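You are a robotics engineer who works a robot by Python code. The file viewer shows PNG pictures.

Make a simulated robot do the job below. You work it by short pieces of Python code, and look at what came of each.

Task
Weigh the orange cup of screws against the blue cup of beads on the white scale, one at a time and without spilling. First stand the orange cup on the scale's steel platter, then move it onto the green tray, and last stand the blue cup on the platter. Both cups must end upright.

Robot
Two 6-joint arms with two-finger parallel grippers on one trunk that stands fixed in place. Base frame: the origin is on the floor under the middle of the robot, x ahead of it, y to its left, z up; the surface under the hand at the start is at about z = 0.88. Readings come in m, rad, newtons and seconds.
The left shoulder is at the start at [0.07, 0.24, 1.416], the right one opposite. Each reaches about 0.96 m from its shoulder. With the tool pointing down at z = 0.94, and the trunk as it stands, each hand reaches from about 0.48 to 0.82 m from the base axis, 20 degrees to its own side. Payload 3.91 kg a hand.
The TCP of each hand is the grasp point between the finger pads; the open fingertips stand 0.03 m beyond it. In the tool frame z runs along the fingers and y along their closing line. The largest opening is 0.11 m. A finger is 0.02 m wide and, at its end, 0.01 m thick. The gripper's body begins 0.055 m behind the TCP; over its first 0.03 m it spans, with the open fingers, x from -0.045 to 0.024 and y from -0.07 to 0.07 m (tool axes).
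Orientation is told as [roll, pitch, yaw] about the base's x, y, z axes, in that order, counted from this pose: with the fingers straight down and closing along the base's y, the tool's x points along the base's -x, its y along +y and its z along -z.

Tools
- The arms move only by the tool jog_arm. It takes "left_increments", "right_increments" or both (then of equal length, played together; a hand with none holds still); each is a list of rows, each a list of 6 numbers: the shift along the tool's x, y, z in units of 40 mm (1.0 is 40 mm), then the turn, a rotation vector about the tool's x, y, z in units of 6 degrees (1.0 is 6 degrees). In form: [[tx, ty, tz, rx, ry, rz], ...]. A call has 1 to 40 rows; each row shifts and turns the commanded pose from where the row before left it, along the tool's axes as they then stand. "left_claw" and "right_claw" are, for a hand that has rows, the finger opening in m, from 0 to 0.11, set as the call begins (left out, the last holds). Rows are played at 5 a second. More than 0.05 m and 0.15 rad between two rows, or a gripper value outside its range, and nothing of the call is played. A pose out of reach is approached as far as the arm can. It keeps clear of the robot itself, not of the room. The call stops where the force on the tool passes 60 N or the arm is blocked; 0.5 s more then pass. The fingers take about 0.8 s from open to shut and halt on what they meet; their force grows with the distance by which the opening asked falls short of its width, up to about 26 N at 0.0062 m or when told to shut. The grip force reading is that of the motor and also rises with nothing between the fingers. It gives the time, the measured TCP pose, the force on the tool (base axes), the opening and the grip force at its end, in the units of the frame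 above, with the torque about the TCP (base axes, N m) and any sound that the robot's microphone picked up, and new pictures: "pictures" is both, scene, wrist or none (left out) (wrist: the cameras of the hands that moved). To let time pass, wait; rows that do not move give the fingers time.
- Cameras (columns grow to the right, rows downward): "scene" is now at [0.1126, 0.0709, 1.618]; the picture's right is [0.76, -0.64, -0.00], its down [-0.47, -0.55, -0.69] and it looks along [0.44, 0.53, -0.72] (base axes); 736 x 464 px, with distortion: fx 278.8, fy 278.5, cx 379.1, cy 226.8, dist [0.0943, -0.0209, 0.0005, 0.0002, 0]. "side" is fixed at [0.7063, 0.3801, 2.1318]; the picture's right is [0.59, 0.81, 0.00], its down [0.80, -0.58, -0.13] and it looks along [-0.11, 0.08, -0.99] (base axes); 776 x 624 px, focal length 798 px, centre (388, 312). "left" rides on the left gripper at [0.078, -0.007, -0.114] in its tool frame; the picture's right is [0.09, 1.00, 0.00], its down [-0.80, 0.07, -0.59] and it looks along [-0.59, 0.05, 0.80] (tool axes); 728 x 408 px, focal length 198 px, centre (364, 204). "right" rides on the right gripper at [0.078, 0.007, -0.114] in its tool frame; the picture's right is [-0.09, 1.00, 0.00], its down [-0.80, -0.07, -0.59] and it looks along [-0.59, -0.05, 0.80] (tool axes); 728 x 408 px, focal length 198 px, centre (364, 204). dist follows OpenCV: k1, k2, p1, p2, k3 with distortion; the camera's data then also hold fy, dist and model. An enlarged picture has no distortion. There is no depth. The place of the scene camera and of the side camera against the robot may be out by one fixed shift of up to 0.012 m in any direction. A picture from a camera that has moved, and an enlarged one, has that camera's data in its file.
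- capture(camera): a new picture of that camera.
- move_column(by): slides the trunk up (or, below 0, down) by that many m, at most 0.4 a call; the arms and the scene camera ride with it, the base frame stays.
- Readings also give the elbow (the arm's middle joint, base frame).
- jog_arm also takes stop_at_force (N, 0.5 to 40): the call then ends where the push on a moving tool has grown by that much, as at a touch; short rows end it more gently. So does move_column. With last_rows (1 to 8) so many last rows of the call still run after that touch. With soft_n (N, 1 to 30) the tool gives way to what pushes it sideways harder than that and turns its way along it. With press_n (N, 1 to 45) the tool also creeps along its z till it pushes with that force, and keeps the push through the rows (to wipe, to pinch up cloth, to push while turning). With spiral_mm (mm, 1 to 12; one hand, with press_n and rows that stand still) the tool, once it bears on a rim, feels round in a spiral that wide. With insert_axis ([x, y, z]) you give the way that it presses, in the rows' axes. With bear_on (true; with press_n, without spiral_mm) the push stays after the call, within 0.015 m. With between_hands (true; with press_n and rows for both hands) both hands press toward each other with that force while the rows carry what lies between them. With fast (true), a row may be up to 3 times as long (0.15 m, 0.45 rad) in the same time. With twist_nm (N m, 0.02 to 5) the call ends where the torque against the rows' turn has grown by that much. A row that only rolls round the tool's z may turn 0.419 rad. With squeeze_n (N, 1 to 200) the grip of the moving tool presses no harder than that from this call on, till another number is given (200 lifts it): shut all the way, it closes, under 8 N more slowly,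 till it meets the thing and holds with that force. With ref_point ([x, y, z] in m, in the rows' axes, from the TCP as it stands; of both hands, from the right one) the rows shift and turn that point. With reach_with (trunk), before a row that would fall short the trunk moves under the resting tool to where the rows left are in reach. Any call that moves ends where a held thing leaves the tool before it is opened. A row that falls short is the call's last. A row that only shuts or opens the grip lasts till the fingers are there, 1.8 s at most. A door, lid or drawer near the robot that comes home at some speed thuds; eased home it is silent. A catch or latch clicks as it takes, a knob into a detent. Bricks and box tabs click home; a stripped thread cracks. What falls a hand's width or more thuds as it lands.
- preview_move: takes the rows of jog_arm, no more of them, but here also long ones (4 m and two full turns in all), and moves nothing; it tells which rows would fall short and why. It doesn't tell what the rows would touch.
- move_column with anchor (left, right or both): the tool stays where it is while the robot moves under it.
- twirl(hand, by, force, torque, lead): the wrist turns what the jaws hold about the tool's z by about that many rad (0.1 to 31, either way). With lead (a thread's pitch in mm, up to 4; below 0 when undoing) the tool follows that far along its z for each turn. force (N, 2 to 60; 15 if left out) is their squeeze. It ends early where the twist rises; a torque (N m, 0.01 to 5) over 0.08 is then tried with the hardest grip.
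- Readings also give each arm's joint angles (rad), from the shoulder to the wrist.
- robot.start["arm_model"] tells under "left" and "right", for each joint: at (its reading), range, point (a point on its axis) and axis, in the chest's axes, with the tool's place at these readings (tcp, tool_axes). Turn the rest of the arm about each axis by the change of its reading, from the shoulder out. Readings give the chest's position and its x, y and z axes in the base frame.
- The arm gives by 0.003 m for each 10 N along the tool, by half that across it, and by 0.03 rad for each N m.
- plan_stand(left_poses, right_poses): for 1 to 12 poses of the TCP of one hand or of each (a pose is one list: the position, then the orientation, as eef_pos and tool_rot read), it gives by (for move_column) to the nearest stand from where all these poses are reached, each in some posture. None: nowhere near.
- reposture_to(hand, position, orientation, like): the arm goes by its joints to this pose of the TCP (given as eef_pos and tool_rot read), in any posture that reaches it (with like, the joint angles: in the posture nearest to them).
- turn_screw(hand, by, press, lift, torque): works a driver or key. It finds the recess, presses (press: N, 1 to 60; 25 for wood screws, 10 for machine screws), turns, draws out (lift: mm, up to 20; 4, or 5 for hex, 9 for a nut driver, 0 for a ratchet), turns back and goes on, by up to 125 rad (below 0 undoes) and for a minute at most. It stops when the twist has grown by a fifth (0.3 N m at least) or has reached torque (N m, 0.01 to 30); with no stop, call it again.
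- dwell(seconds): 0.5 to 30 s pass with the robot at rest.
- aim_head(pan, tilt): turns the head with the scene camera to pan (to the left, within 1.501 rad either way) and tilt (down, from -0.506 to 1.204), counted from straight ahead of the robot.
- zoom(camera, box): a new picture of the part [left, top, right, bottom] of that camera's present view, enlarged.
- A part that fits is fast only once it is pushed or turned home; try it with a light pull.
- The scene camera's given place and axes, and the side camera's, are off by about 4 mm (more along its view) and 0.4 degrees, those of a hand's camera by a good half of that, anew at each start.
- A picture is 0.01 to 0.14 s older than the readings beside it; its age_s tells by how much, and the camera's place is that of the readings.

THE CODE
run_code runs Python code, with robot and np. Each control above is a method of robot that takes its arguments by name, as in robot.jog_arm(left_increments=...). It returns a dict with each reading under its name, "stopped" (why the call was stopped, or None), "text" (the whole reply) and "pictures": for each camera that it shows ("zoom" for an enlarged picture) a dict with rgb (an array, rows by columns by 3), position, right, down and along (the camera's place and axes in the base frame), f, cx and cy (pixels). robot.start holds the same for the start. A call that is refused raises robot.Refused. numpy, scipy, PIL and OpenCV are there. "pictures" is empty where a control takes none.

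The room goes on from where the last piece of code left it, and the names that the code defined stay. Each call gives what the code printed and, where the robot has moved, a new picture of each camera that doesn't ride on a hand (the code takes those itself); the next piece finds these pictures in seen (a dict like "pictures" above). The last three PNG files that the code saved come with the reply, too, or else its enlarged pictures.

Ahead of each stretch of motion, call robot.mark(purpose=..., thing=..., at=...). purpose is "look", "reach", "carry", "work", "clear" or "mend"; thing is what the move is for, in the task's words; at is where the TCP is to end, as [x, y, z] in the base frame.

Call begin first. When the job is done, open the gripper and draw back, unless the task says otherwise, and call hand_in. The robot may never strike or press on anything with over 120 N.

Request:
begin()

```text
The code runs in /workdir/runs/start0.
t: 0.0
left_eef_pos: [0.4546, 0.5246, 1.2562]
left_tool_rot: [0.001, -0.001, 0.001]
left_ft_force: [0.6, -0.3, 0.4]
left_torque: [-0.01, 0.01, 0.02]
left_gripper_width: 0.1101
left_finger_force: 0.0
left_joint angles: [-0.202, 1.936, 0.0, 1.925, 1.843, -1.253, 0.349]
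left_elbow: [0.1183, 0.6238, 1.5554]
right_eef_pos: [0.7254, -0.2385, 1.102]
right_tool_rot: [0.0, 0.002, -0.001]
right_ft_force: [0.0, -0.5, -0.4]
right_torque: [-0.02, 0.0, -0.02]
right_gripper_width: 0.11
right_finger_force: 0.0
right_joint angles: [0.836, 0.002, 0.0, 1.183, 0.002, -2.018, 0.0]
right_elbow: [0.3861, -0.24, 1.1545]
trunk travel left (down, up): [-0.911, 0.029]
chest position: [0.0046, 0.004, 1.4148]
chest axes: [[1.0, 0.0, -0.0031], [0.0, 1.0, -0.0015], [0.0031, 0.0015, 1.0]]
head pan, tilt: [0.871, 0.805]
at 0 s; pictures: scene, side
```

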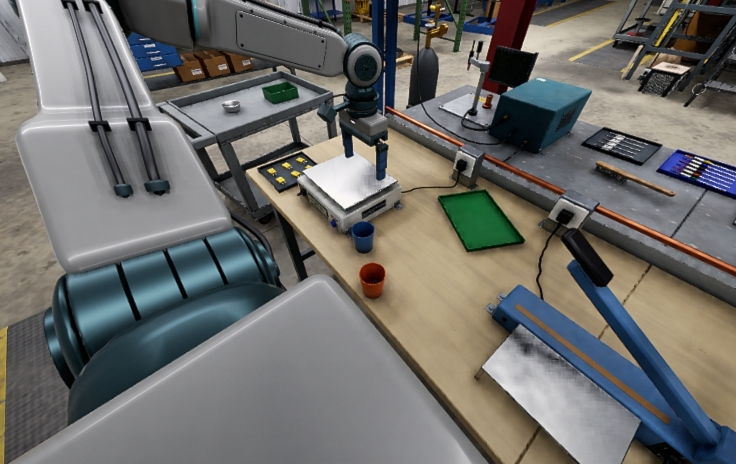

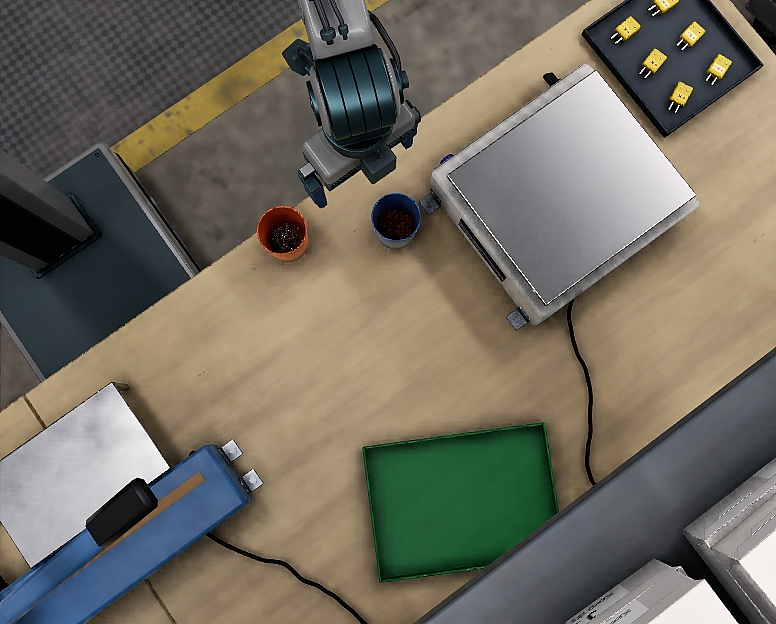

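```python
from PIL import Image
import cv2
print(robot.start.keys())
for k,p in robot.start['pictures'].items():
    print(k,{a:(b if a!='rgb' else b.shape) for a,b in p.items()})
print(robot.start['arm_model'])
def save(p,n): Image.fromarray(p['rgb']).save(n)
z1=robot.zoom(camera='side',box=[240,160,440,290])['pictures']['zoom']
z2=robot.zoom(camera='scene',box=[320,205,420,310])['pictures']['zoom']
z3=robot.zoom(camera='scene',box=[280,130,420,245])['pictures']['zoom']
for z in (z1,z2,z3): print({a:(b if a!='rgb' else b.shape) for a,b in z.items()})
save(z1,'z1.png');save(z2,'z2.png');save(z3,'z3.png')
```

```text
dict_keys(['stopped', 'text', 't', 'left_eef_pos', 'left_tool_rot', 'left_ft_force', 'left_torque', 'left_gripper_width', 'left_finger_force', 'left_joint angles', 'left_elbow', 'right_eef_pos', 'right_tool_rot', 'right_ft_force', 'right_torque', 'right_gripper_width', 'right_finger_force', 'right_joint angles', 'right_elbow', 'trunk travel left (down, up)', 'chest position', 'chest axes', 'head pan, tilt', 'pictures', 'arm_model'])
scene {'position': array([0.1126, 0.0709, 1.618 ]), 'right': array([ 0.7648, -0.6442, -0.0014]), 'down': array([-0.4666, -0.5525, -0.6906]), 'along': array([ 0.4441,  0.5289, -0.7232]), 'f': 278.8, 'cx': 379.1, 'cy': 226.8, 'fy': 278.5, 'dist': array([ 0.0943, -0.0209,  0.0005,  0.0002,  0.    ]), 'model': 'radial', 'age_s': 0.028, 'rgb': (464, 736, 3)}
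right {'position': array([ 0.6456, -0.2312,  1.2162]), 'right': array([8.740e-02, 9.962e-01, 8.000e-04]), 'down': array([ 0.801 , -0.0707,  0.5945]), 'along': array([ 0.5922, -0.0513, -0.8041]), 'f': 197.5, 'cx': 364.0, 'cy': 204.0, 'age_s': 0.051, 'rgb': (408, 728, 3)}
left {'position': array([0.3758, 0.5195, 1.3705]), 'right': array([-0.0876,  0.9961, -0.0016]), 'down': array([0.8005, 0.0713, 0.595 ]), 'along': array([ 0.5929,  0.0508, -0.8037]), 'f': 197.5, 'cx': 364.0, 'cy': 204.0, 'age_s': 0.024, 'rgb': (408, 728, 3)}
side {'position': array([0.7063, 0.3801, 2.1318]), 'right': array([0.5902, 0.8073, 0.    ]), 'down': array([ 0.8   , -0.5849, -0.1339]), 'along': array([-0.1081,  0.079 , -0.991 ]), 'f': 797.7, 'cx': 388.0, 'cy': 312.0, 'age_s': 0.069, 'rgb': (624, 776, 3)}
{'left': {'at': [-0.20193, 1.93505, 0.0, 1.9258, 1.84342, -1.25384, 0.34872], 'range': [[-1.15192, 2.96706], [-0.40143, 2.56563], [0.0, 0.0], [0.03491, 2.51327], [-2.86234, 2.86234], [-2.00713, 2.00713], [-3.00197, 3.00197]], 'point': [[0.0657, 0.1637, 0.0011], [0.0657, 0.2379, 0.0012], [0.0743, 0.3528, 0.0444], [0.1141, 0.6208, 0.141], [0.2253, 0.601, 0.1108], [0.4444, 0.5216, 0.0356], [0.4447, 0.5217, -0.0194]], 'axis': [[0.0, -1.0, -0.0015], [0.9803, 0.0003, -0.1976], [0.0, 0.0, 0.0], [-0.1847, 0.3575, -0.9155], [-0.8947, 0.3243, 0.3071], [-0.3419, -0.9397, -0.0039], [-0.0058, -0.0021, 1.0]], 'slides': [False, False, False, False, False, False, False], 'tcp': [0.4454, 0.522, -0.1544], 'tool_axes': [[-1.0, 0.0002, -0.0058], [0.0002, 1.0, 0.0021], [0.0058, 0.0021, -1.0]]}, 'right': {'at': [0.83689, 0.00122, 0.0, 1.18298, 0.0014, -2.0169, 0.0], 'range': [[-1.15192, 2.96706], [-0.40143, 2.56563], [0.0, 0.0], [0.03491, 2.51327], [-2.86234, 2.86234], [-2.00713, 2.00713], [-3.00197, 3.00197]], 'point':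 [[0.0657, -0.1679, 0.0007], [0.0657, -0.2421, 0.0005], [0.1572, -0.2421, -0.0816], [0.3843, -0.2422, -0.2582], [0.4967, -0.2423, -0.2259], [0.7169, -0.2425, -0.1189], [0.7172, -0.2424, -0.1739]], 'axis': [[0.0, -1.0, -0.0015], [-0.6675, 0.0011, -0.7446], [0.0, 0.0, 0.0], [-0.0009, -1.0, -0.0007], [0.8995, -0.0011, 0.4369], [-0.0003, -1.0, -0.0019], [0.0061, 0.0019, -1.0]], 'slides': [False, False, False, False, False, False, False], 'tcp': [0.718, -0.2422, -0.3089], 'tool_axes': [[-1.0, 0.0003, -0.0061], [0.0003, 1.0, 0.0019], [0.0061, 0.0019, -1.0]]}}
{'position': array([0.7063, 0.3801, 2.1318]), 'right': array([0.5902, 0.8073, 0.    ]), 'down': array([ 0.8   , -0.5849, -0.1339]), 'along': array([-0.1081,  0.079 , -0.991 ]), 'f': 3095.0, 'cx': 574.2, 'cy': 649.6, 'age_s': 0.069, 'rgb': (624, 776, 3)}
{'position': array([0.1126, 0.0709, 1.618 ]), 'right': array([ 0.7648, -0.6442, -0.0014]), 'down': array([-0.4666, -0.5525, -0.6906]), 'along': array([ 0.4441,  0.5289, -0.7232]), 'f': 1230.8, 'cx': 407.7, 'cy': 96.3, 'age_s': 0.028, 'rgb': (461, 736, 3)}
{'position': array([0.1126, 0.0709, 1.618 ]), 'right': array([ 0.7648, -0.6442, -0.0014]), 'down': array([-0.4666, -0.5525, -0.6906]), 'along': array([ 0.4441,  0.5289, -0.7232]), 'f': 1126.6, 'cx': 483.4, 'cy': 387.1, 'age_s': 0.028, 'rgb': (461, 736, 3)}
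at 0 s; pictures: z1.png, z2.png, z3.png
```

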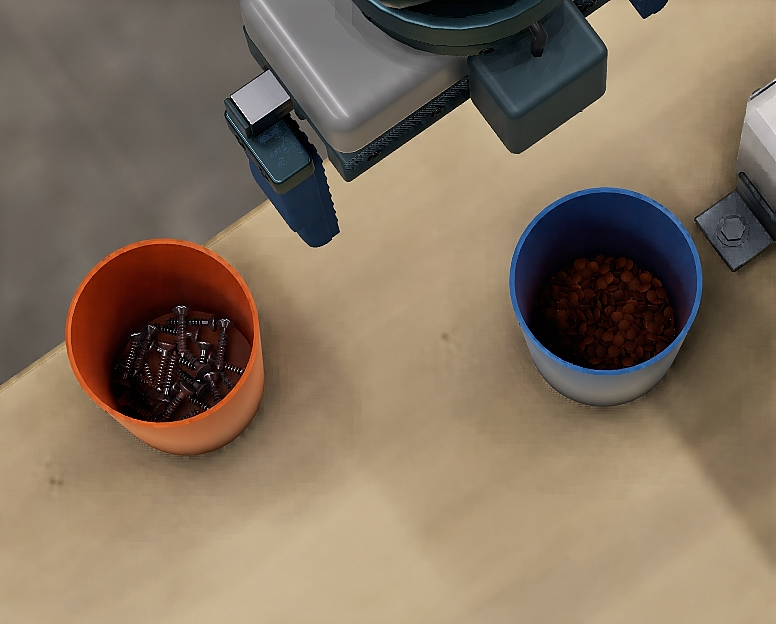

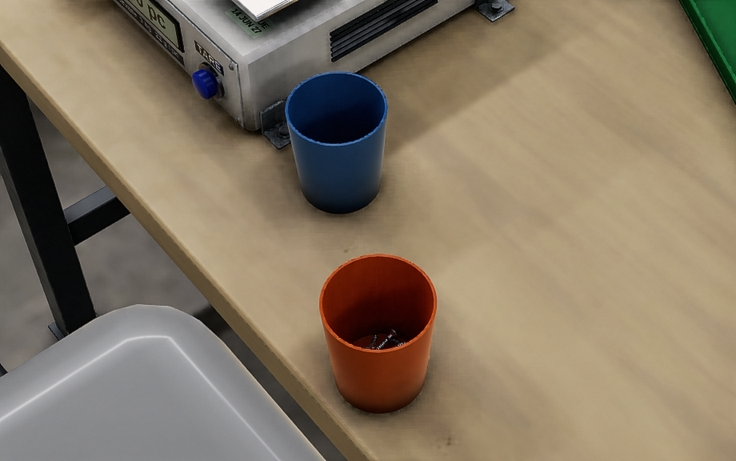

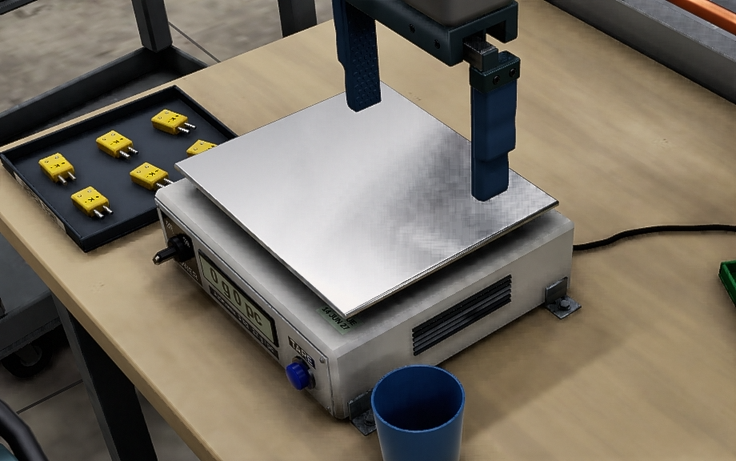

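```python
S=robot.start['pictures']
save(S['left'],'l.png')
z4=robot.zoom(camera='side',box=[410,50,710,340])['pictures']['zoom']
z5=robot.zoom(camera='scene',box=[425,170,545,265])['pictures']['zoom']
z6=robot.zoom(camera='side',box=[340,400,590,600])['pictures']['zoom']
save(z4,'z4.png');save(z5,'z5.png');save(z6,'z6.png')
for z in (z4,z5,z6): print({a:(b if a!='rgb' else b.shape) for a,b in z.items()})
```

```text
{'position': array([0.7063, 0.3801, 2.1318]), 'right': array([0.5902, 0.8073, 0.    ]), 'down': array([ 0.8   , -0.5849, -0.1339]), 'along': array([-0.1081,  0.079 , -0.991 ]), 'f': 1716.4, 'cx': 17.9, 'cy': 563.8, 'age_s': 0.069, 'rgb': (624, 776, 3)}
{'position': array([0.1126, 0.0709, 1.618 ]), 'right': array([ 0.7648, -0.6442, -0.0014]), 'down': array([-0.4666, -0.5525, -0.6906]), 'along': array([ 0.4441,  0.5289, -0.7232]), 'f': 1357.5, 'cx': -135.5, 'cy': 275.3, 'age_s': 0.028, 'rgb': (461, 736, 3)}
{'position': array([0.7063, 0.3801, 2.1318]), 'right': array([0.5902, 0.8073, 0.    ]), 'down': array([ 0.8   , -0.5849, -0.1339]), 'along': array([-0.1081,  0.079 , -0.991 ]), 'f': 2476.0, 'cx': 149.0, 'cy': -271.6, 'age_s': 0.069, 'rgb': (624, 776, 3)}
at 0 s; pictures: z4.png, z5.png, z6.png
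```

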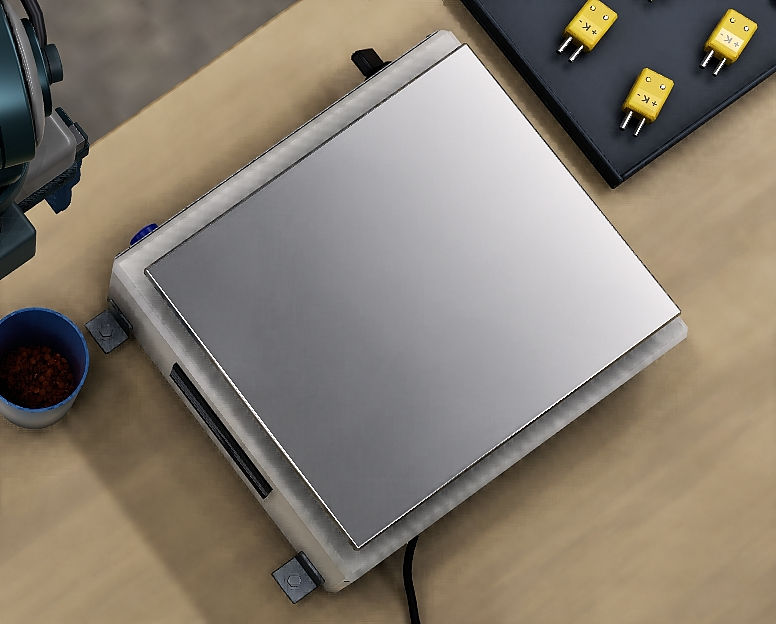

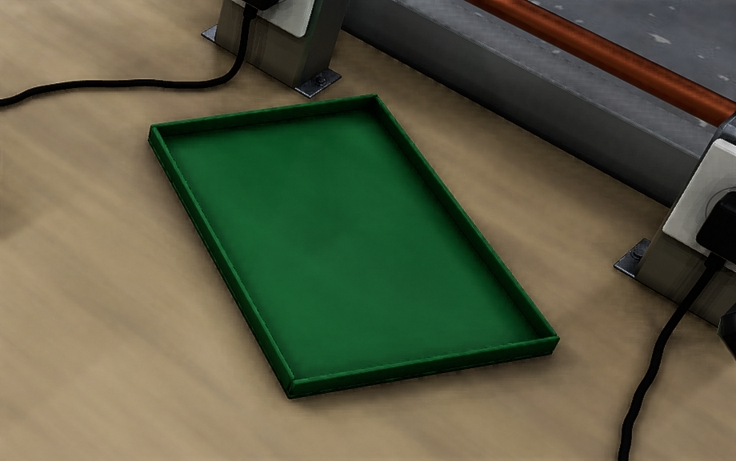

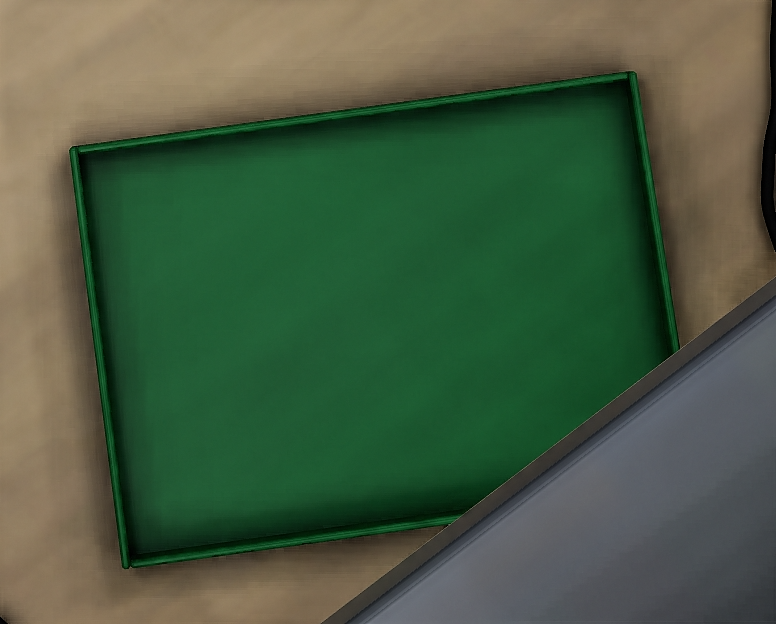

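View /workdir/runs/start0/l.png

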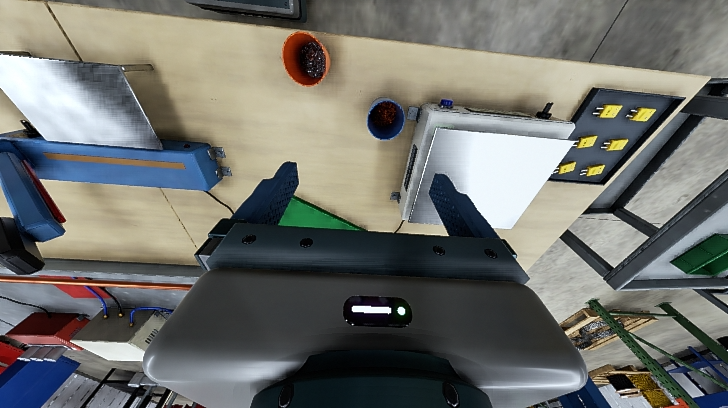

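```python
np.set_printoptions(precision=4,suppress=True)
def ray(p,u,v):
    if 'dist' in p and p.get('dist') is not None:
        K=np.array([[p['f'],0,p['cx']],[0,p.get('fy',p['f']),p['cy']],[0,0,1]])
        x,y=cv2.undistortPoints(np.array([[[u,v]]],float),K,np.array(p['dist']))[0,0]
    else:
        x=(u-p['cx'])/p['f'];y=(v-p['cy'])/p['f']
    d=x*p['right']+y*p['down']+p['along']
    return np.array(p['position']),d/np.linalg.norm(d)
def onz(p,u,v,z):
    o,d=ray(p,u,v);return o+d*(z-o[2])/d[2]
def tri(*obs):
    A=np.zeros((3,3));b=np.zeros(3);R=[]
    for p,u,v in obs:
        o,d=ray(p,u,v);M=np.eye(3)-np.outer(d,d);A+=M;b+=M@o;R.append((o,M))
    X=np.linalg.solve(A,b)
    return X,np.array([np.linalg.norm(M@(X-o)) for o,M in R])
def proj(p,X):
    X=np.atleast_2d(X)-p['position']
    c=np.stack([X@p['right'],X@p['down'],X@p['along']],1)
    if 'dist' in p and p.get('dist') is not None:
        K=np.array([[p['f'],0,p['cx']],[0,p.get('fy',p['f']),p['cy']],[0,0,1]])
        return cv2.projectPoints(c,np.zeros(3),np.zeros(3),K,np.array(p['dist']))[0][:,0]
    return np.stack([p['f']*c[:,0]/c[:,2]+p['cx'],p['f']*c[:,1]/c[:,2]+p['cy']],1)
print('orange rim',tri((z1,163,331),(z2,378,302)))
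print('blue rim',tri((z1,606,281),(z2,337,107)))
print('platter')
for a,b in [((146,271),(346,316)),((358,547),(558,202)),((680,313),(383,83)),((464,44),(175,164))]:
    print(tri((z4,*a),(z3,*b)))
print('tray')
for a,b in [((72,148),(291,385)),((125,567),(558,338)),((635,73),(151,126))]:
    print(tri((z6,*a),(z5,*b)))
print('bolts', tri((z4,293,581),(z3,564,304)), tri((z4,106,332),(z2,281,133)))
zl=robot.zoom(camera='left',box=[270,20,430,150])['pictures']['zoom'];save(zl,'zl.png')
zl2=robot.zoom(camera='left',box=[390,80,600,240])['pictures']['zoom'];save(zl2,'zl2.png')
z7=robot.zoom(camera='scene',box=[370,0,736,260])['pictures']['zoom'];save(z7,'z7.png')
```

```text
orange rim (array([0.3841, 0.4202, 0.9662]), array([0.0024, 0.0024]))
blue rim (array([0.4684, 0.5701, 0.9657]), array([0.0029, 0.0029]))
platter
(array([0.4672, 0.665 , 0.9867]), array([0.0028, 0.0028]))
(array([0.7057, 0.6658, 0.9863]), array([0.003, 0.003]))
(array([0.7092, 0.9446, 0.9802]), array([0.0004, 0.0004]))
(array([0.4664, 0.9441, 0.9869]), array([0.0034, 0.0034]))
tray
(array([0.7155, 0.3288, 0.8939]), array([0.0044, 0.0044]))
(array([0.8919, 0.2332, 0.8961]), array([0.0047, 0.0047]))
(array([0.8503, 0.5753, 0.8926]), array([0.0043, 0.0043]))
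bolts (array([0.6968, 0.6385, 0.8838]), array([0.0044, 0.0044])) (array([0.4638, 0.6406, 0.8801]), array([0.0049, 0.0049]))
at 0 s; pictures: zl.png, zl2.png, z7.png
```

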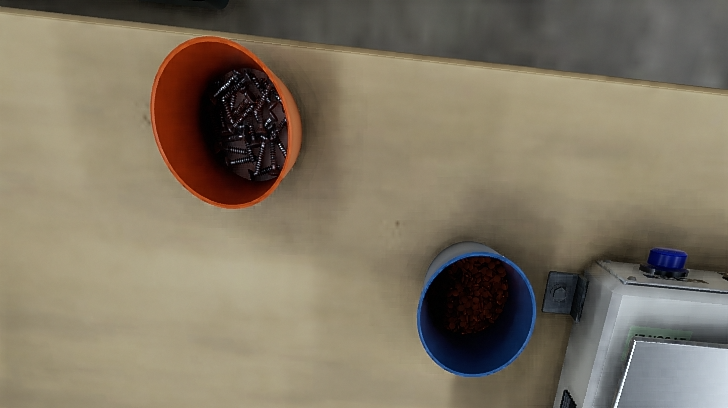

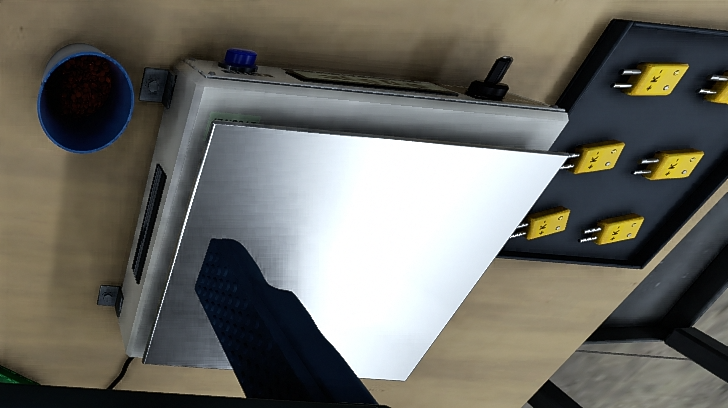

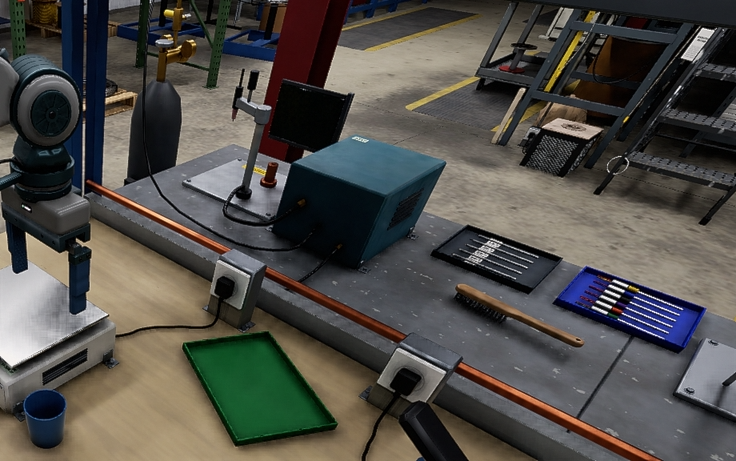

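```python
from scipy.optimize import least_squares
print('platter near corner 3 cams',tri((z4,146,271),(z3,346,316),(zl2,214,122)), tri((z4,146,271),(zl2,214,122)), tri((z3,346,316),(zl2,214,122)))
print(tri((z4,464,44),(z3,175,164),(zl2,568,154)))
print(tri((z4,358,547),(z3,558,202),(zl2,144,362)))
print(tri((z4,680,313),(z3,383,83),(zl2,406,380)))
print('bolt',tri((z4,106,332),(z2,281,133),(zl,559,294)),tri((z2,281,133),(zl,559,294)),tri((z4,106,332),(zl,559,294)))
rims={'o':[(z1,[(66,333),(163,239),(260,331),(163,423),(95,267),(231,268)]),(z2,[(319,303),(378,254),(437,302),(378,351)]),(zl,[(151,108),(207,37),(289,140),(233,209)])],
 'b':[(z1,[(510,280),(606,187),(703,281),(606,375)]),(z2,[(285,108),(337,71),(388,107),(337,145)]),(zl,[(417,315),(478,251),(536,311),(474,377)])]}
def circ(pts):
    pts=np.array(pts)[:,:2]
    r=least_squares(lambda q:np.linalg.norm(pts-q[:2],axis=1)-q[2],[*pts.mean(0),0.03]);return r.x
for k in rims:
    for z in (0.96,0.966,0.972):
        print(k,z,[circ([onz(p,u,v,z) for u,v in L]) for p,L in rims[k]])
for z in (1.3,1.5,1.6,1.7): print(z,onz(S['side'],420,622,z),onz(S['side'],776,348,z))
for uv in [(560,0),(736,25)]:
    o,d=ray(z7,*uv); print(o+d*(0.8-o[0])/d[0],o+d*(0.85-o[0])/d[0])
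z8=robot.zoom(camera='scene',box=[560,0,736,110])['pictures']['zoom'];save(z8,'z8.png')
z9=robot.zoom(camera='left',box=[0,200,728,408])['pictures']['zoom'];save(z9,'z9.png')
save(S['right'],'r.png')
```

```text
platter near corner 3 cams (array([0.4678, 0.664 , 0.9876]), array([0.0019, 0.0036, 0.0017])) (array([0.4693, 0.6628, 0.9876]), array([0.0002, 0.0002])) (array([0.4663, 0.6632, 0.9903]), array([0.0026, 0.0026]))
(array([0.4673, 0.9435, 0.9861]), array([0.002 , 0.0048, 0.0028]))
(array([0.7057, 0.665 , 0.987 ]), array([0.0025, 0.0034, 0.001 ]))
(array([0.7091, 0.9444, 0.9821]), array([0.001 , 0.0014, 0.002 ]))
bolt (array([0.4655, 0.6392, 0.8821]), array([0.0034, 0.0067, 0.0037])) (array([0.464 , 0.6397, 0.8843]), array([0.0051, 0.0051])) (array([0.4683, 0.6362, 0.8862]), array([0.0008, 0.0008]))
o 0.96 [array([0.3838, 0.4182, 0.0369]), array([0.3859, 0.4263, 0.0373]), array([0.389 , 0.4192, 0.0368])]
o 0.966 [array([0.3855, 0.418 , 0.0367]), array([0.3834, 0.423 , 0.0369]), array([0.3888, 0.4207, 0.0363])]
o 0.972 [array([0.3871, 0.4178, 0.0365]), array([0.3809, 0.4198, 0.0366]), array([0.3887, 0.4221, 0.0357])]
b 0.96 [array([0.4692, 0.569 , 0.0375]), array([0.4698, 0.5775, 0.0375]), array([0.4723, 0.5704, 0.0374])]
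b 0.966 [array([0.4704, 0.568 , 0.0373]), array([0.4666, 0.5729, 0.0371]), array([0.4709, 0.5697, 0.0369])]
b 0.972 [array([0.4716, 0.567 , 0.0371]), array([0.4633, 0.5683, 0.0368]), array([0.4695, 0.569 , 0.0363])]
1.3 [0.8869 0.2877 1.3   ] [0.8857 0.7516 1.3   ]
1.5 [0.8435 0.3099 1.5   ] [0.8426 0.6623 1.5   ]
1.6 [0.8218 0.321  1.6   ] [0.821  0.6176 1.6   ]
1.7 [0.8001 0.3321 1.7   ] [0.7994 0.5729 1.7   ]
[0.8    0.2283 1.5334] [0.85   0.2398 1.5272]
[0.8    0.1108 1.5316] [0.85   0.1137 1.5253]
at 0 s; pictures: z8.png, z9.png, r.png
```

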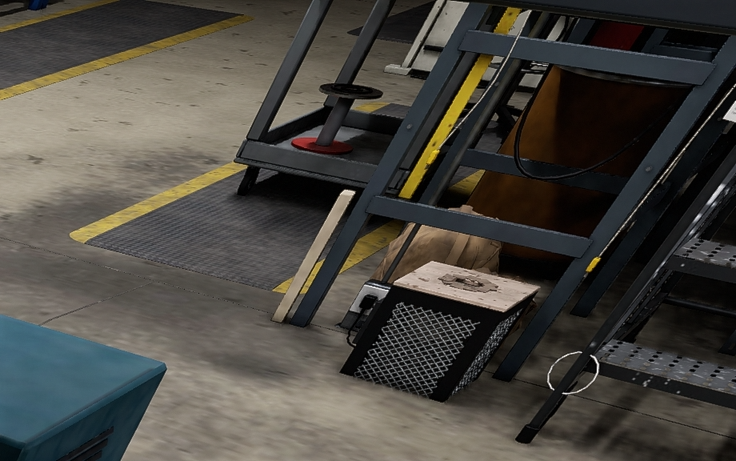

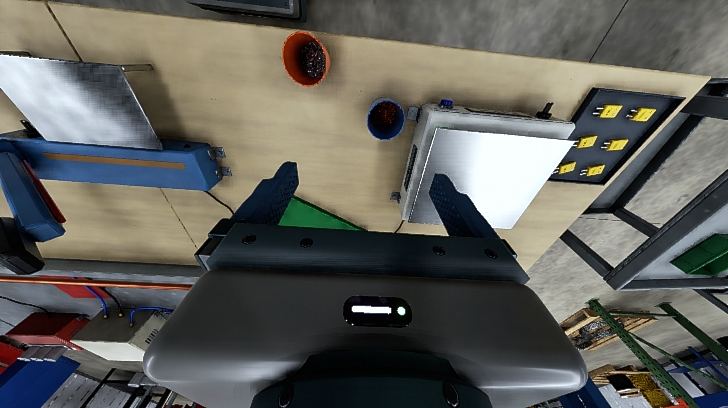

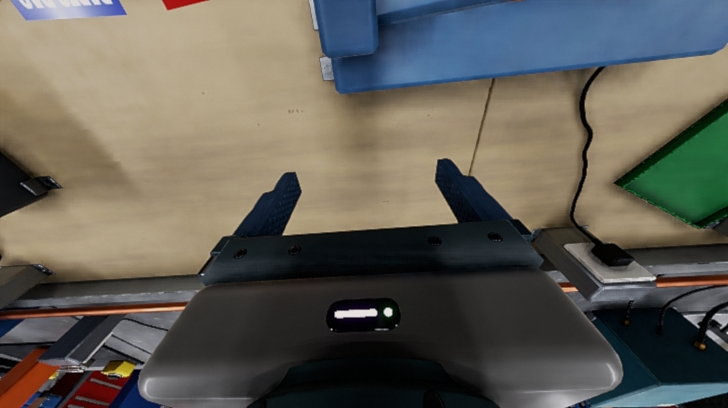

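```python
from scipy.spatial.transform import Rotation as Rot, Slerp
R0=np.diag([-1.,1,-1])
def Rof(rpy): return Rot.from_euler('xyz',rpy).as_matrix()@R0
def ori(tilt,yaw): return Rof([0,-np.radians(tilt),np.radians(yaw)])
AM=robot.start['arm_model']['left']
CH=np.array(robot.start['chest position']);CA=np.array(robot.start['chest axes']).T
def fk(q):
    R=np.eye(3);t=np.zeros(3);pts=[]
    for i in range(7):
        a=np.array(AM['axis'][i]);p=np.array(AM['point'][i])
        pts.append(CH+CA@(R@p+t))
        if np.linalg.norm(a)<0.5: continue
        Ri=Rot.from_rotvec(a/np.linalg.norm(a)*(q[i]-AM['at'][i])).as_matrix()
        t=t+R@(p-Ri@p);R=R@Ri
    return CH+CA@(R@np.array(AM['tcp'])+t),CA@R@np.array(AM['tool_axes']).T,np.array(pts)
idx=[0,1,3,4,5,6]
lo=np.array(AM['range'])[idx,0];hi=np.array(AM['range'])[idx,1]
def ik(p,R,q0):
    def f(x):
        q=np.zeros(7);q[idx]=x;P,Q,_=fk(q)
        return np.r_[P-p,0.3*Rot.from_matrix(Q.T@R).as_rotvec()]
    r=least_squares(f,np.clip(np.array(q0)[idx],lo+1e-4,hi-1e-4),bounds=(lo,hi))
    q=np.zeros(7);q[idx]=r.x;return q,np.linalg.norm(r.fun)
def rows_from(p,R,poses):
    rows=[]
    for P,Q in poses:
        rows.append([*(R.T@(np.array(P)-p)/0.04),*(Rot.from_matrix(R.T@Q).as_rotvec()/np.radians(6))])
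        p,R=np.array(P),Q
    return [[float(x) for x in r] for r in rows]
st=robot.start
def cur(): return np.array(st['left_eef_pos']),Rof(st['left_tool_rot'])
def chk(W,q=None,n=8):
    q=np.array(st['left_joint angles']) if q is None else q
    p,R,_=fk(q)
    for P,Q in W:
        sl=Slerp([0,1],Rot.from_matrix([R,Q]));me=0
        for s in np.linspace(0,1,n+1)[1:]:
            q,e=ik(p+(np.array(P)-p)*s,sl(s).as_matrix(),q);me=max(me,e)
        pts=fk(q)[2]
        print(np.array(P),'q',q.round(2),'err %.4f'%me,'elbow',pts[3].round(2),'wrist',pts[5].round(2))
        p,R=np.array(P),Q
for T in (30,35):
    W=[([0.387,0.42,1.04],ori(T,30)),([0.387,0.42,0.945],ori(T,30)),([0.387,0.42,1.09],ori(T,30)),([0.587,0.804,1.10],ori(T,45)),([0.587,0.804,1.052],ori(T,45)),([0.587,0.804,1.10],ori(T,45)),([0.84,0.40,1.08],ori(T,12)),([0.84,0.40,0.95],ori(T,12)),([0.80,0.39,1.06],ori(T,12)),([0.47,0.569,1.05],ori(T,40)),([0.47,0.569,0.945],ori(T,40))]
    chk(W)
    print(robot.preview_move(left_increments=rows_from(*cur(),W))['text'])
```

```text
[0.387 0.42  1.04 ] q [-0.36  0.84  0.    2.34  0.34 -1.5   1.05] err 0.0060 elbow [-0.01  0.55  1.15] wrist [0.3  0.37 1.2 ]
[0.387 0.42  0.945] q [-0.39  0.6   0.    2.14  0.15 -1.31  0.87] err 0.0000 elbow [-0.04  0.47  1.09] wrist [0.3  0.37 1.11]
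[0.387 0.42  1.09 ] q [-0.32  1.02  0.    2.42  0.47 -1.55  1.19] err 0.0000 elbow [0.02 0.59 1.21] wrist [0.3  0.37 1.25]
[0.587 0.804 1.1  ] q [ 0.5   0.96  0.    1.06  0.63 -1.25  0.38] err 0.0000 elbow [0.2  0.58 1.22] wrist [0.52 0.74 1.26]
[0.587 0.804 1.052] q [ 0.47  0.91  0.    0.99  0.61 -1.16  0.36] err 0.0000 elbow [0.2  0.57 1.2 ] wrist [0.52 0.74 1.22]
[0.587 0.804 1.1  ] q [ 0.5   0.96  0.    1.06  0.63 -1.25  0.38] err 0.0000 elbow [0.2  0.58 1.22] wrist [0.52 0.74 1.26]
[0.84 0.4  1.08] q [ 0.9   0.21  0.    0.9   0.1  -1.28  0.07] err 0.0000 elbow [0.4  0.33 1.18] wrist [0.75 0.38 1.24]
[0.84 0.4  0.95] q [ 0.9   0.19  0.    0.53  0.09 -0.92  0.05] err 0.0000 elbow [0.4  0.32 1.18] wrist [0.75 0.38 1.11]
[0.8  0.39 1.06] q [ 0.76  0.22  0.    1.1   0.11 -1.35  0.1 ] err 0.0000 elbow [0.36 0.33 1.14] wrist [0.71 0.37 1.22]
[0.47  0.569 1.05 ] q [-0.21  1.12  0.    1.95  0.61 -1.28  1.12] err 0.0000 elbow [0.05 0.61 1.24] wrist [0.4  0.51 1.21]
[0.47  0.569 0.945] q [-0.18  0.83  0.    1.77  0.4  -1.19  0.93] err 0.0000 elbow [0.04 0.55 1.14] wrist [0.4  0.51 1.11]
left hand would fall short: row 1, 2, 4 (row 1: the arm can't take that pose from this posture; short by 0.192 m and 0.559 rad; another posture of the arm reaches the last pose; with reach_with the robot looks for a place from which the rows are in reach)
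[0.387 0.42  1.04 ] q [-0.39  0.81  0.    2.35  0.22 -1.44  1.05] err 0.0091 elbow [-0.02  0.54  1.15] wrist [0.29 0.37 1.2 ]
[0.387 0.42  0.945] q [-0.43  0.57  0.    2.15  0.05 -1.23  0.88] err 0.0000 elbow [-0.05  0.46  1.09] wrist [0.29 0.37 1.1 ]
[0.387 0.42  1.09 ] q [-0.36  0.99  0.    2.44  0.35 -1.52  1.19] err 0.0000 elbow [0.01 0.58 1.2 ] wrist [0.29 0.37 1.25]
[0.587 0.804 1.1  ] q [-1.12  2.16  0.    1.12  1.96 -0.24  0.84] err 0.0013 elbow [0.28 0.58 1.5 ] wrist [0.51 0.73 1.26]
[0.587 0.804 1.052] q [-1.15  2.15  0.    1.18  1.65 -0.18  1.15] err 0.0269 elbow [0.28 0.59 1.49] wrist [0.49 0.72 1.23]
[0.587 0.804 1.1  ] q [-1.12  2.16  0.    1.12  1.96 -0.24  0.84] err 0.0226 elbow [0.28 0.58 1.5 ] wrist [0.51 0.73 1.26]
[0.84 0.4  1.08] q [-1.14  2.57  0.    1.39  1.68  0.22  1.07] err 0.1667 elbow [0.39 0.47 1.54] wrist [0.6  0.51 1.25]
[0.84 0.4  0.95] q [-1.15  2.57  0.    1.49  2.16  0.21  0.57] err 0.2189 elbow [0.39 0.47 1.54] wrist [0.57 0.49 1.23]
[0.8  0.39 1.06] q [-1.14  2.57  0.    1.48  2.04  0.23  0.7 ] err 0.2081 elbow [0.39 0.47 1.54] wrist [0.58 0.49 1.24]
[0.47  0.569 1.05 ] q [-1.15  2.01  0.    1.88  2.86  0.68 -0.32] err 0.1162 elbow [0.24 0.61 1.47] wrist [0.35 0.53 1.13]
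[0.47  0.569 0.945] q [-1.15  1.94  0.    1.83  2.86  0.55 -0.36] err 0.0907 elbow [0.22 0.62 1.46] wrist [0.33 0.56 1.12]
left hand would fall short: row 1, 2, 4 (row 1: the arm can't take that pose from this posture; short by 0.197 m and 0.628 rad; another posture of the arm reaches the last pose; with reach_with the robot looks for a place from which the rows are in reach)
at 0 s; pictures: scene, side
```

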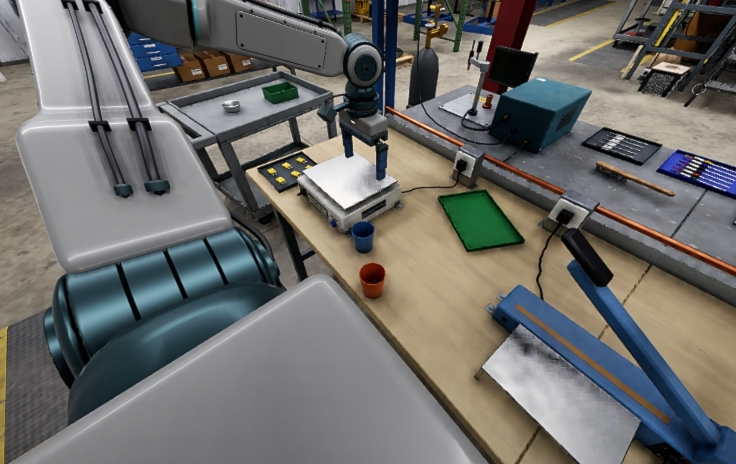

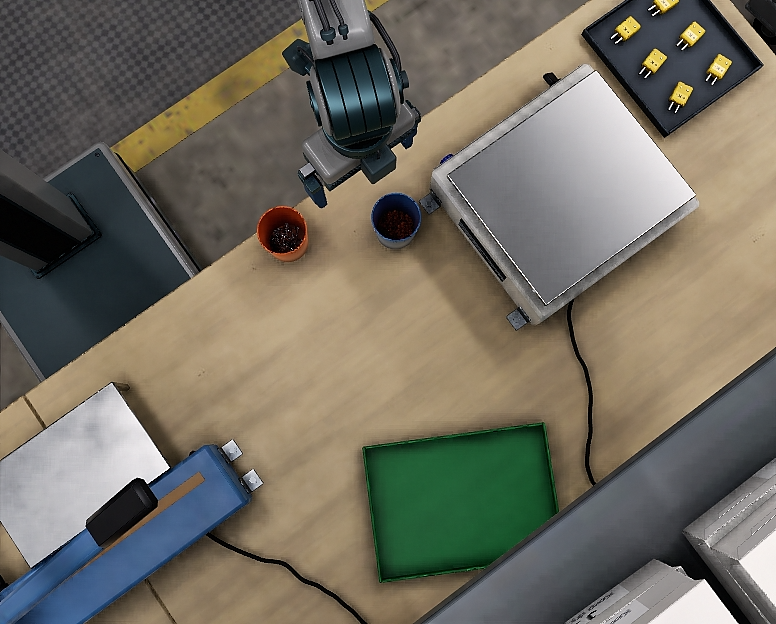

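```python
q0=np.array(st['left_joint angles'])
TILT=30
OC=np.array([0.388,0.420]);BC=np.array([0.471,0.569])
for yaw in (30,45):
    Rg=ori(TILT,yaw)
    pre=np.r_[OC,0.945]-Rg[:,2]*0.04+np.array([0,0,0.075])
    qp,e=ik(pre,Rg,[-0.36,0.84,0,2.34,0.34,-1.5,1.05]);print(yaw,pre,qp,e)
    for s in np.linspace(0,1,6):
        P,Q,pts=fk(q0+(qp-q0)*s);print('  ',P,Q[:,2].round(2),pts[3].round(2))
    W=[(np.r_[OC,0.945],Rg),(np.r_[OC,1.0],Rg),([0.44,0.47,1.08],ori(TILT,45)),([0.50,0.58,1.10],ori(TILT,48)),([0.55,0.70,1.10],ori(TILT,48)),([0.587,0.804,1.10],ori(TILT,48)),([0.587,0.804,1.052],ori(TILT,48))]
    chk(W,qp)
print(robot.plan_stand(left_poses=[[0.388,0.42,0.945,0,-0.5236,0.6],[0.587,0.804,1.052,0,-0.5236,0.8],[0.84,0.40,0.95,0,-0.5236,0.2],[0.471,0.569,0.945,0,-0.5236,0.8]])['text'])
```

```text
30 [0.3707 0.41   1.0546] [-0.3872  0.8823  0.      2.4071  0.3409 -1.527   1.1117] 8.145572145416858e-09
   [0.4499 0.5261 1.2586] [ 0.  0. -1.] [0.12 0.62 1.55]
   [0.4247 0.5215 1.1827] [ 0.01  0.06 -1.  ] [0.1  0.65 1.47]
   [0.4055 0.5022 1.122 ] [ 0.07  0.11 -0.99] [0.08 0.65 1.39]
   [0.3918 0.4729 1.0794] [ 0.18  0.15 -0.97] [0.06 0.64 1.31]
   [0.3814 0.4397 1.057 ] [ 0.31  0.19 -0.93] [0.02 0.61 1.23]
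   [0.3707 0.41   1.0546] [ 0.43  0.25 -0.87] [-0.01  0.56  1.17]
[0.388 0.42  0.945] q [-0.39  0.59  0.    2.14  0.16 -1.31  0.86] err 0.0000 elbow [-0.04  0.47  1.09] wrist [0.31 0.37 1.11]
[0.388 0.42  1.   ] q [-0.37  0.73  0.    2.26  0.25 -1.43  0.96] err 0.0000 elbow [-0.02  0.51  1.12] wrist [0.31 0.37 1.16]
[0.44 0.47 1.08] q [-0.11  0.87  0.    2.21  0.42 -1.69  1.18] err 0.0000 elbow [0.06 0.56 1.15] wrist [0.37 0.4  1.24]
[0.5  0.58 1.1 ] q [ 0.    1.05  0.    1.91  0.61 -1.51  1.11] err 0.0000 elbow [0.09 0.6  1.21] wrist [0.44 0.51 1.26]
[0.55 0.7  1.1 ] q [ 0.2   1.04  0.    1.51  0.66 -1.37  0.79] err 0.0000 elbow [0.13 0.59 1.21] wrist [0.49 0.63 1.26]
[0.587 0.804 1.1  ] q [ 0.5   0.95  0.    1.06  0.59 -1.26  0.44] err 0.0000 elbow [0.2  0.58 1.22] wrist [0.52 0.73 1.26]
[0.587 0.804 1.052] q [ 0.48  0.9   0.    0.99  0.57 -1.17  0.42] err 0.0000 elbow [0.21 0.56 1.2 ] wrist [0.52 0.73 1.22]
45 [0.3739 0.4059 1.0546] [-0.2657  0.6507  0.      2.393   0.173  -1.7749  1.1319] 2.091480058345136e-09
   [0.4499 0.5261 1.2586] [ 0.  0. -1.] [0.12 0.62 1.55]
   [0.4224 0.5255 1.1793] [ 0.    0.07 -1.  ] [0.1  0.65 1.45]
   [0.4054 0.5062 1.1162] [ 0.07  0.13 -0.99] [0.08 0.65 1.35]
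   [0.3958 0.4745 1.074 ] [ 0.17  0.2  -0.96] [0.05 0.62 1.25]
   [0.3878 0.4385 1.0544] [ 0.28  0.27 -0.92] [0.03 0.57 1.17]
   [0.3739 0.4059 1.0546] [ 0.35  0.35 -0.87] [0.   0.49 1.1 ]
[0.388 0.42  0.945] q [-0.33  0.49  0.    2.13  0.02 -1.47  1.03] err 0.0000 elbow [-0.03  0.43  1.07] wrist [0.32 0.35 1.11]
[0.388 0.42  1.   ] q [-0.3   0.59  0.    2.25  0.11 -1.61  1.08] err 0.0000 elbow [-0.01  0.47  1.08] wrist [0.32 0.35 1.16]
[0.44 0.47 1.08] q [-0.11  0.87  0.    2.21  0.42 -1.69  1.18] err 0.0000 elbow [0.06 0.56 1.15] wrist [0.37 0.4  1.24]
[0.5  0.58 1.1 ] q [ 0.    1.05  0.    1.91  0.61 -1.51  1.11] err 0.0000 elbow [0.09 0.6  1.21] wrist [0.44 0.51 1.26]
[0.55 0.7  1.1 ] q [ 0.2   1.04  0.    1.51  0.66 -1.37  0.79] err 0.0000 elbow [0.13 0.59 1.21] wrist [0.49 0.63 1.26]
[0.587 0.804 1.1  ] q [ 0.5   0.95  0.    1.06  0.59 -1.26  0.44] err 0.0000 elbow [0.2  0.58 1.22] wrist [0.52 0.73 1.26]
[0.587 0.804 1.052] q [ 0.48  0.9   0.    0.99  0.57 -1.17  0.42] err 0.0000 elbow [0.21 0.56 1.2 ] wrist [0.52 0.73 1.22]
by: -0.2
at 0 s; pictures: scene, side
```

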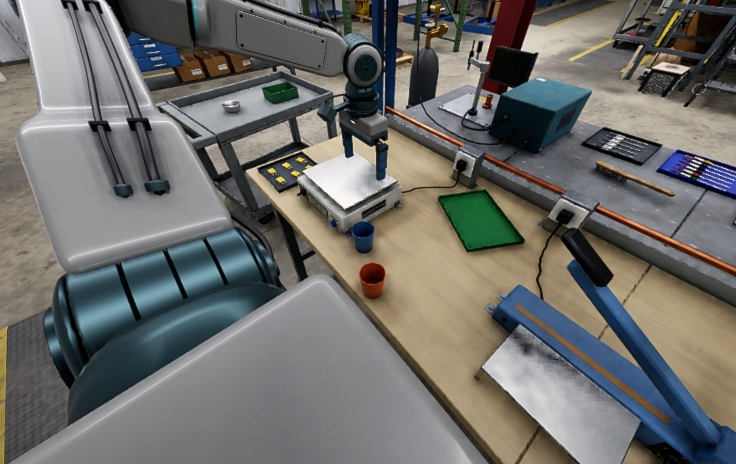

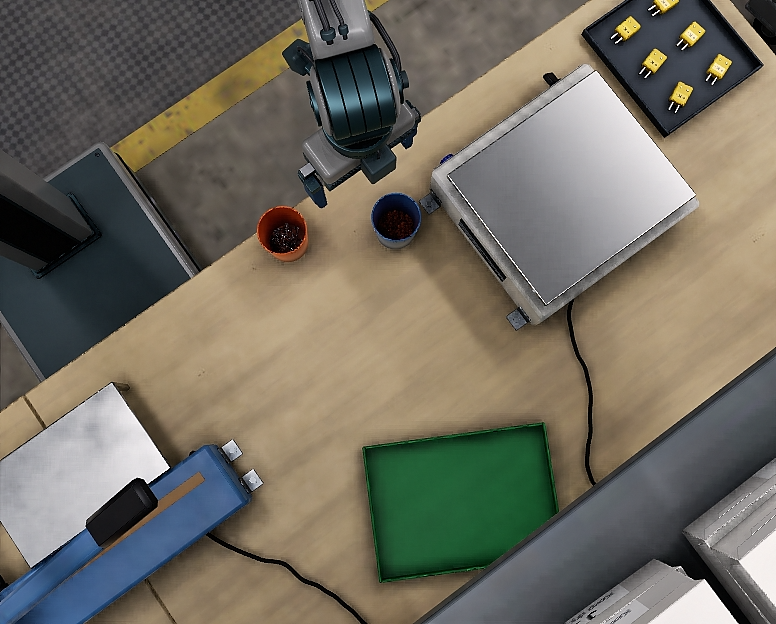

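```python
for T in (30,35,40):
    t=-np.radians(T)
    for nm,p in [('o',[0.388,0.42,0.945,0,t,0.6]),('opre',[0.372,0.408,1.05,0,t,0.6]),('pl',[0.587,0.804,1.052,0,t,0.8]),('tray',[0.84,0.40,0.95,0,t,0.2]),('tray2',[0.825,0.385,0.95,0,t,0.2]),('tray3',[0.81,0.37,0.95,0,t,0.2]),('b',[0.471,0.569,0.945,0,t,0.8])]:
        print(T,nm,robot.plan_stand(left_poses=[[float(x) for x in p]])['text'])
```

```text
30 o by: 0.0
30 opre by: 0.0
30 pl by: -0.2
30 tray by: -0.3
30 tray2 by: -0.3
30 tray3 by: -0.3
30 b by: 0.0
35 o by: 0.0
35 opre by: 0.0
35 pl by: -0.2
35 tray by: -0.3
35 tray2 by: -0.3
35 tray3 by: -0.3
35 b by: 0.0
40 o by: 0.0
40 opre by: 0.0
40 pl by: -0.2
40 tray by: -0.3
40 tray2 by: -0.3
40 tray3 by: -0.3
40 b by: 0.0
at 0 s; pictures: scene, side
```

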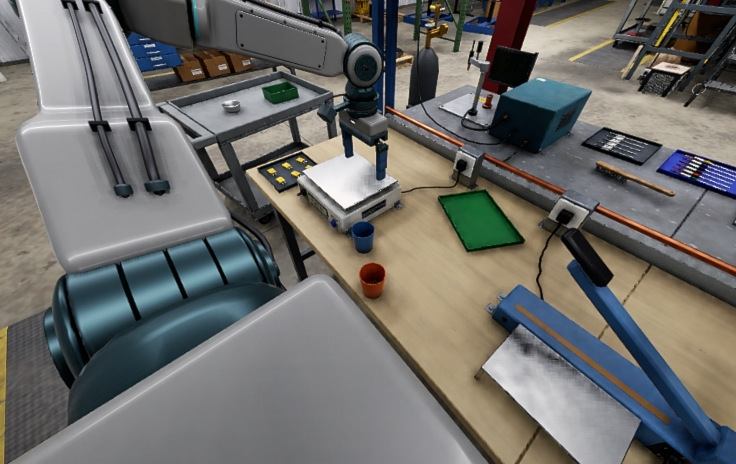

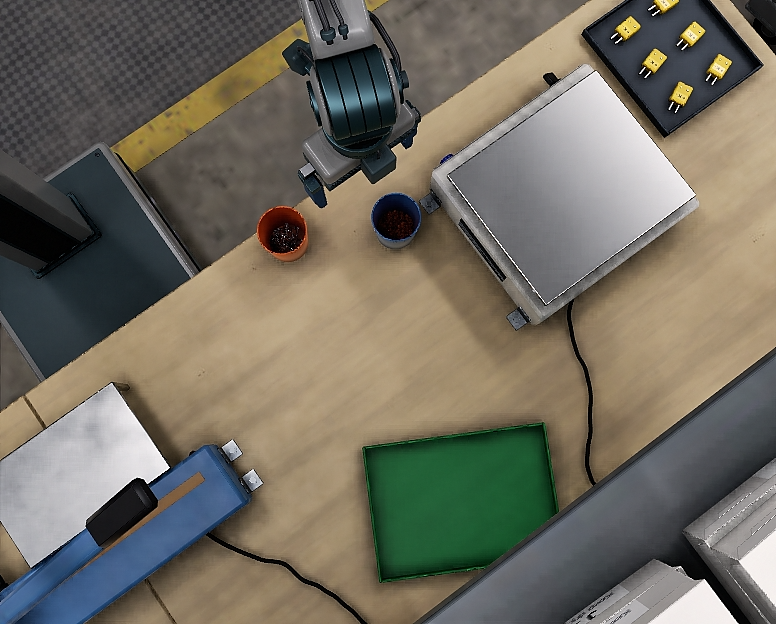

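```python
for T in (30,35,40):
    for nm,P,y in [('pl',[0.587,0.804,1.052],48),('pl2',[0.57,0.78,1.052],48),('tray',[0.84,0.40,0.95],12),('tray2',[0.825,0.385,0.95],12),('trayhi',[0.84,0.40,1.05],12)]:
        print(T,nm,robot.preview_move(left_increments=rows_from(*cur(),[(P,ori(T,y))]))['text'])
```

```text
30 pl left hand would fall short: row 1 (row 1: joint 1 at its end (1 is at the shoulder); short by 0.033 m and 0.087 rad; another posture of the arm reaches the last pose; with reach_with the robot looks for a place from which the rows are in reach)
30 pl2 left hand would fall short: row 1 (row 1: joint 1 at its end (1 is at the shoulder); short by 0.013 m and 0.035 rad; another posture of the arm reaches the last pose; with reach_with the robot looks for a place from which the rows are in reach)
30 tray left hand would fall short: row 1 (row 1: joint 2 at its end (1 is at the shoulder); short by 0.289 m and 0.332 rad; another posture of the arm reaches the last pose; with reach_with the robot looks for a place from which the rows are in reach)
30 tray2 left hand would fall short: row 1 (row 1: joint 2 at its end (1 is at the shoulder); short by 0.285 m and 0.332 rad; another posture of the arm reaches the last pose; with reach_with the robot looks for a place from which the rows are in reach)
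30 trayhi left hand would fall short: row 1 (row 1: joint 2 at its end (1 is at the shoulder); short by 0.252 m and 0.314 rad; another posture of the arm reaches the last pose; with reach_with the robot looks for a place from which the rows are in reach)
35 pl left hand would fall short: row 1 (row 1: joint 1 at its end (1 is at the shoulder); short by 0.028 m and 0.087 rad; another posture of the arm reaches the last pose; with reach_with the robot looks for a place from which the rows are in reach)
35 pl2 left hand would fall short: row 1 (row 1: joint 1 at its end (1 is at the shoulder); short by 0.01 m and 0.035 rad; another posture of the arm reaches the last pose; with reach_with the robot looks for a place from which the rows are in reach)
35 tray left hand would fall short: row 1 (row 1: joint 2 at its end (1 is at the shoulder); short by 0.284 m and 0.349 rad; another posture of the arm reaches the last pose; with reach_with the robot looks for a place from which the rows are in reach)
35 tray2 left hand would fall short: row 1 (row 1: joint 2 at its end (1 is at the shoulder); short by 0.28 m and 0.349 rad; another posture of the arm reaches the last pose; with reach_with the robot looks for a place from which the rows are in reach)
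35 trayhi left hand would fall short: row 1 (row 1: joint 2 at its end (1 is at the shoulder); short by 0.247 m and 0.332 rad; another posture of the arm reaches the last pose; with reach_with the robot looks for a place from which the rows are in reach)
40 pl left hand would fall short: row 1 (row 1: joint 1 at its end (1 is at the shoulder); short by 0.026 m and 0.087 rad; another posture of the arm reaches the last pose; with reach_with the robot looks for a place from which the rows are in reach)
40 pl2 left hand would fall short: row 1 (row 1: joint 1 at its end (1 is at the shoulder); short by 0.007 m and 0.017 rad; another posture of the arm reaches the last pose; with reach_with the robot looks for a place from which the rows are in reach)
40 tray left hand would fall short: row 1 (row 1: joint 2 at its end (1 is at the shoulder); short by 0.277 m and 0.401 rad; another posture of the arm reaches the last pose; with reach_with the robot looks for a place from which the rows are in reach)
40 tray2 left hand would fall short: row 1 (row 1: joint 2 at its end (1 is at the shoulder); short by 0.274 m and 0.401 rad; another posture of the arm reaches the last pose; with reach_with the robot looks for a place from which the rows are in reach)
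40 trayhi left hand would fall short: row 1 (row 1: joint 2 at its end (1 is at the shoulder); short by 0.24 m and 0.384 rad; another posture of the arm reaches the last pose; with reach_with the robot looks for a place from which the rows are in reach)
at 0 s; pictures: scene, side
```

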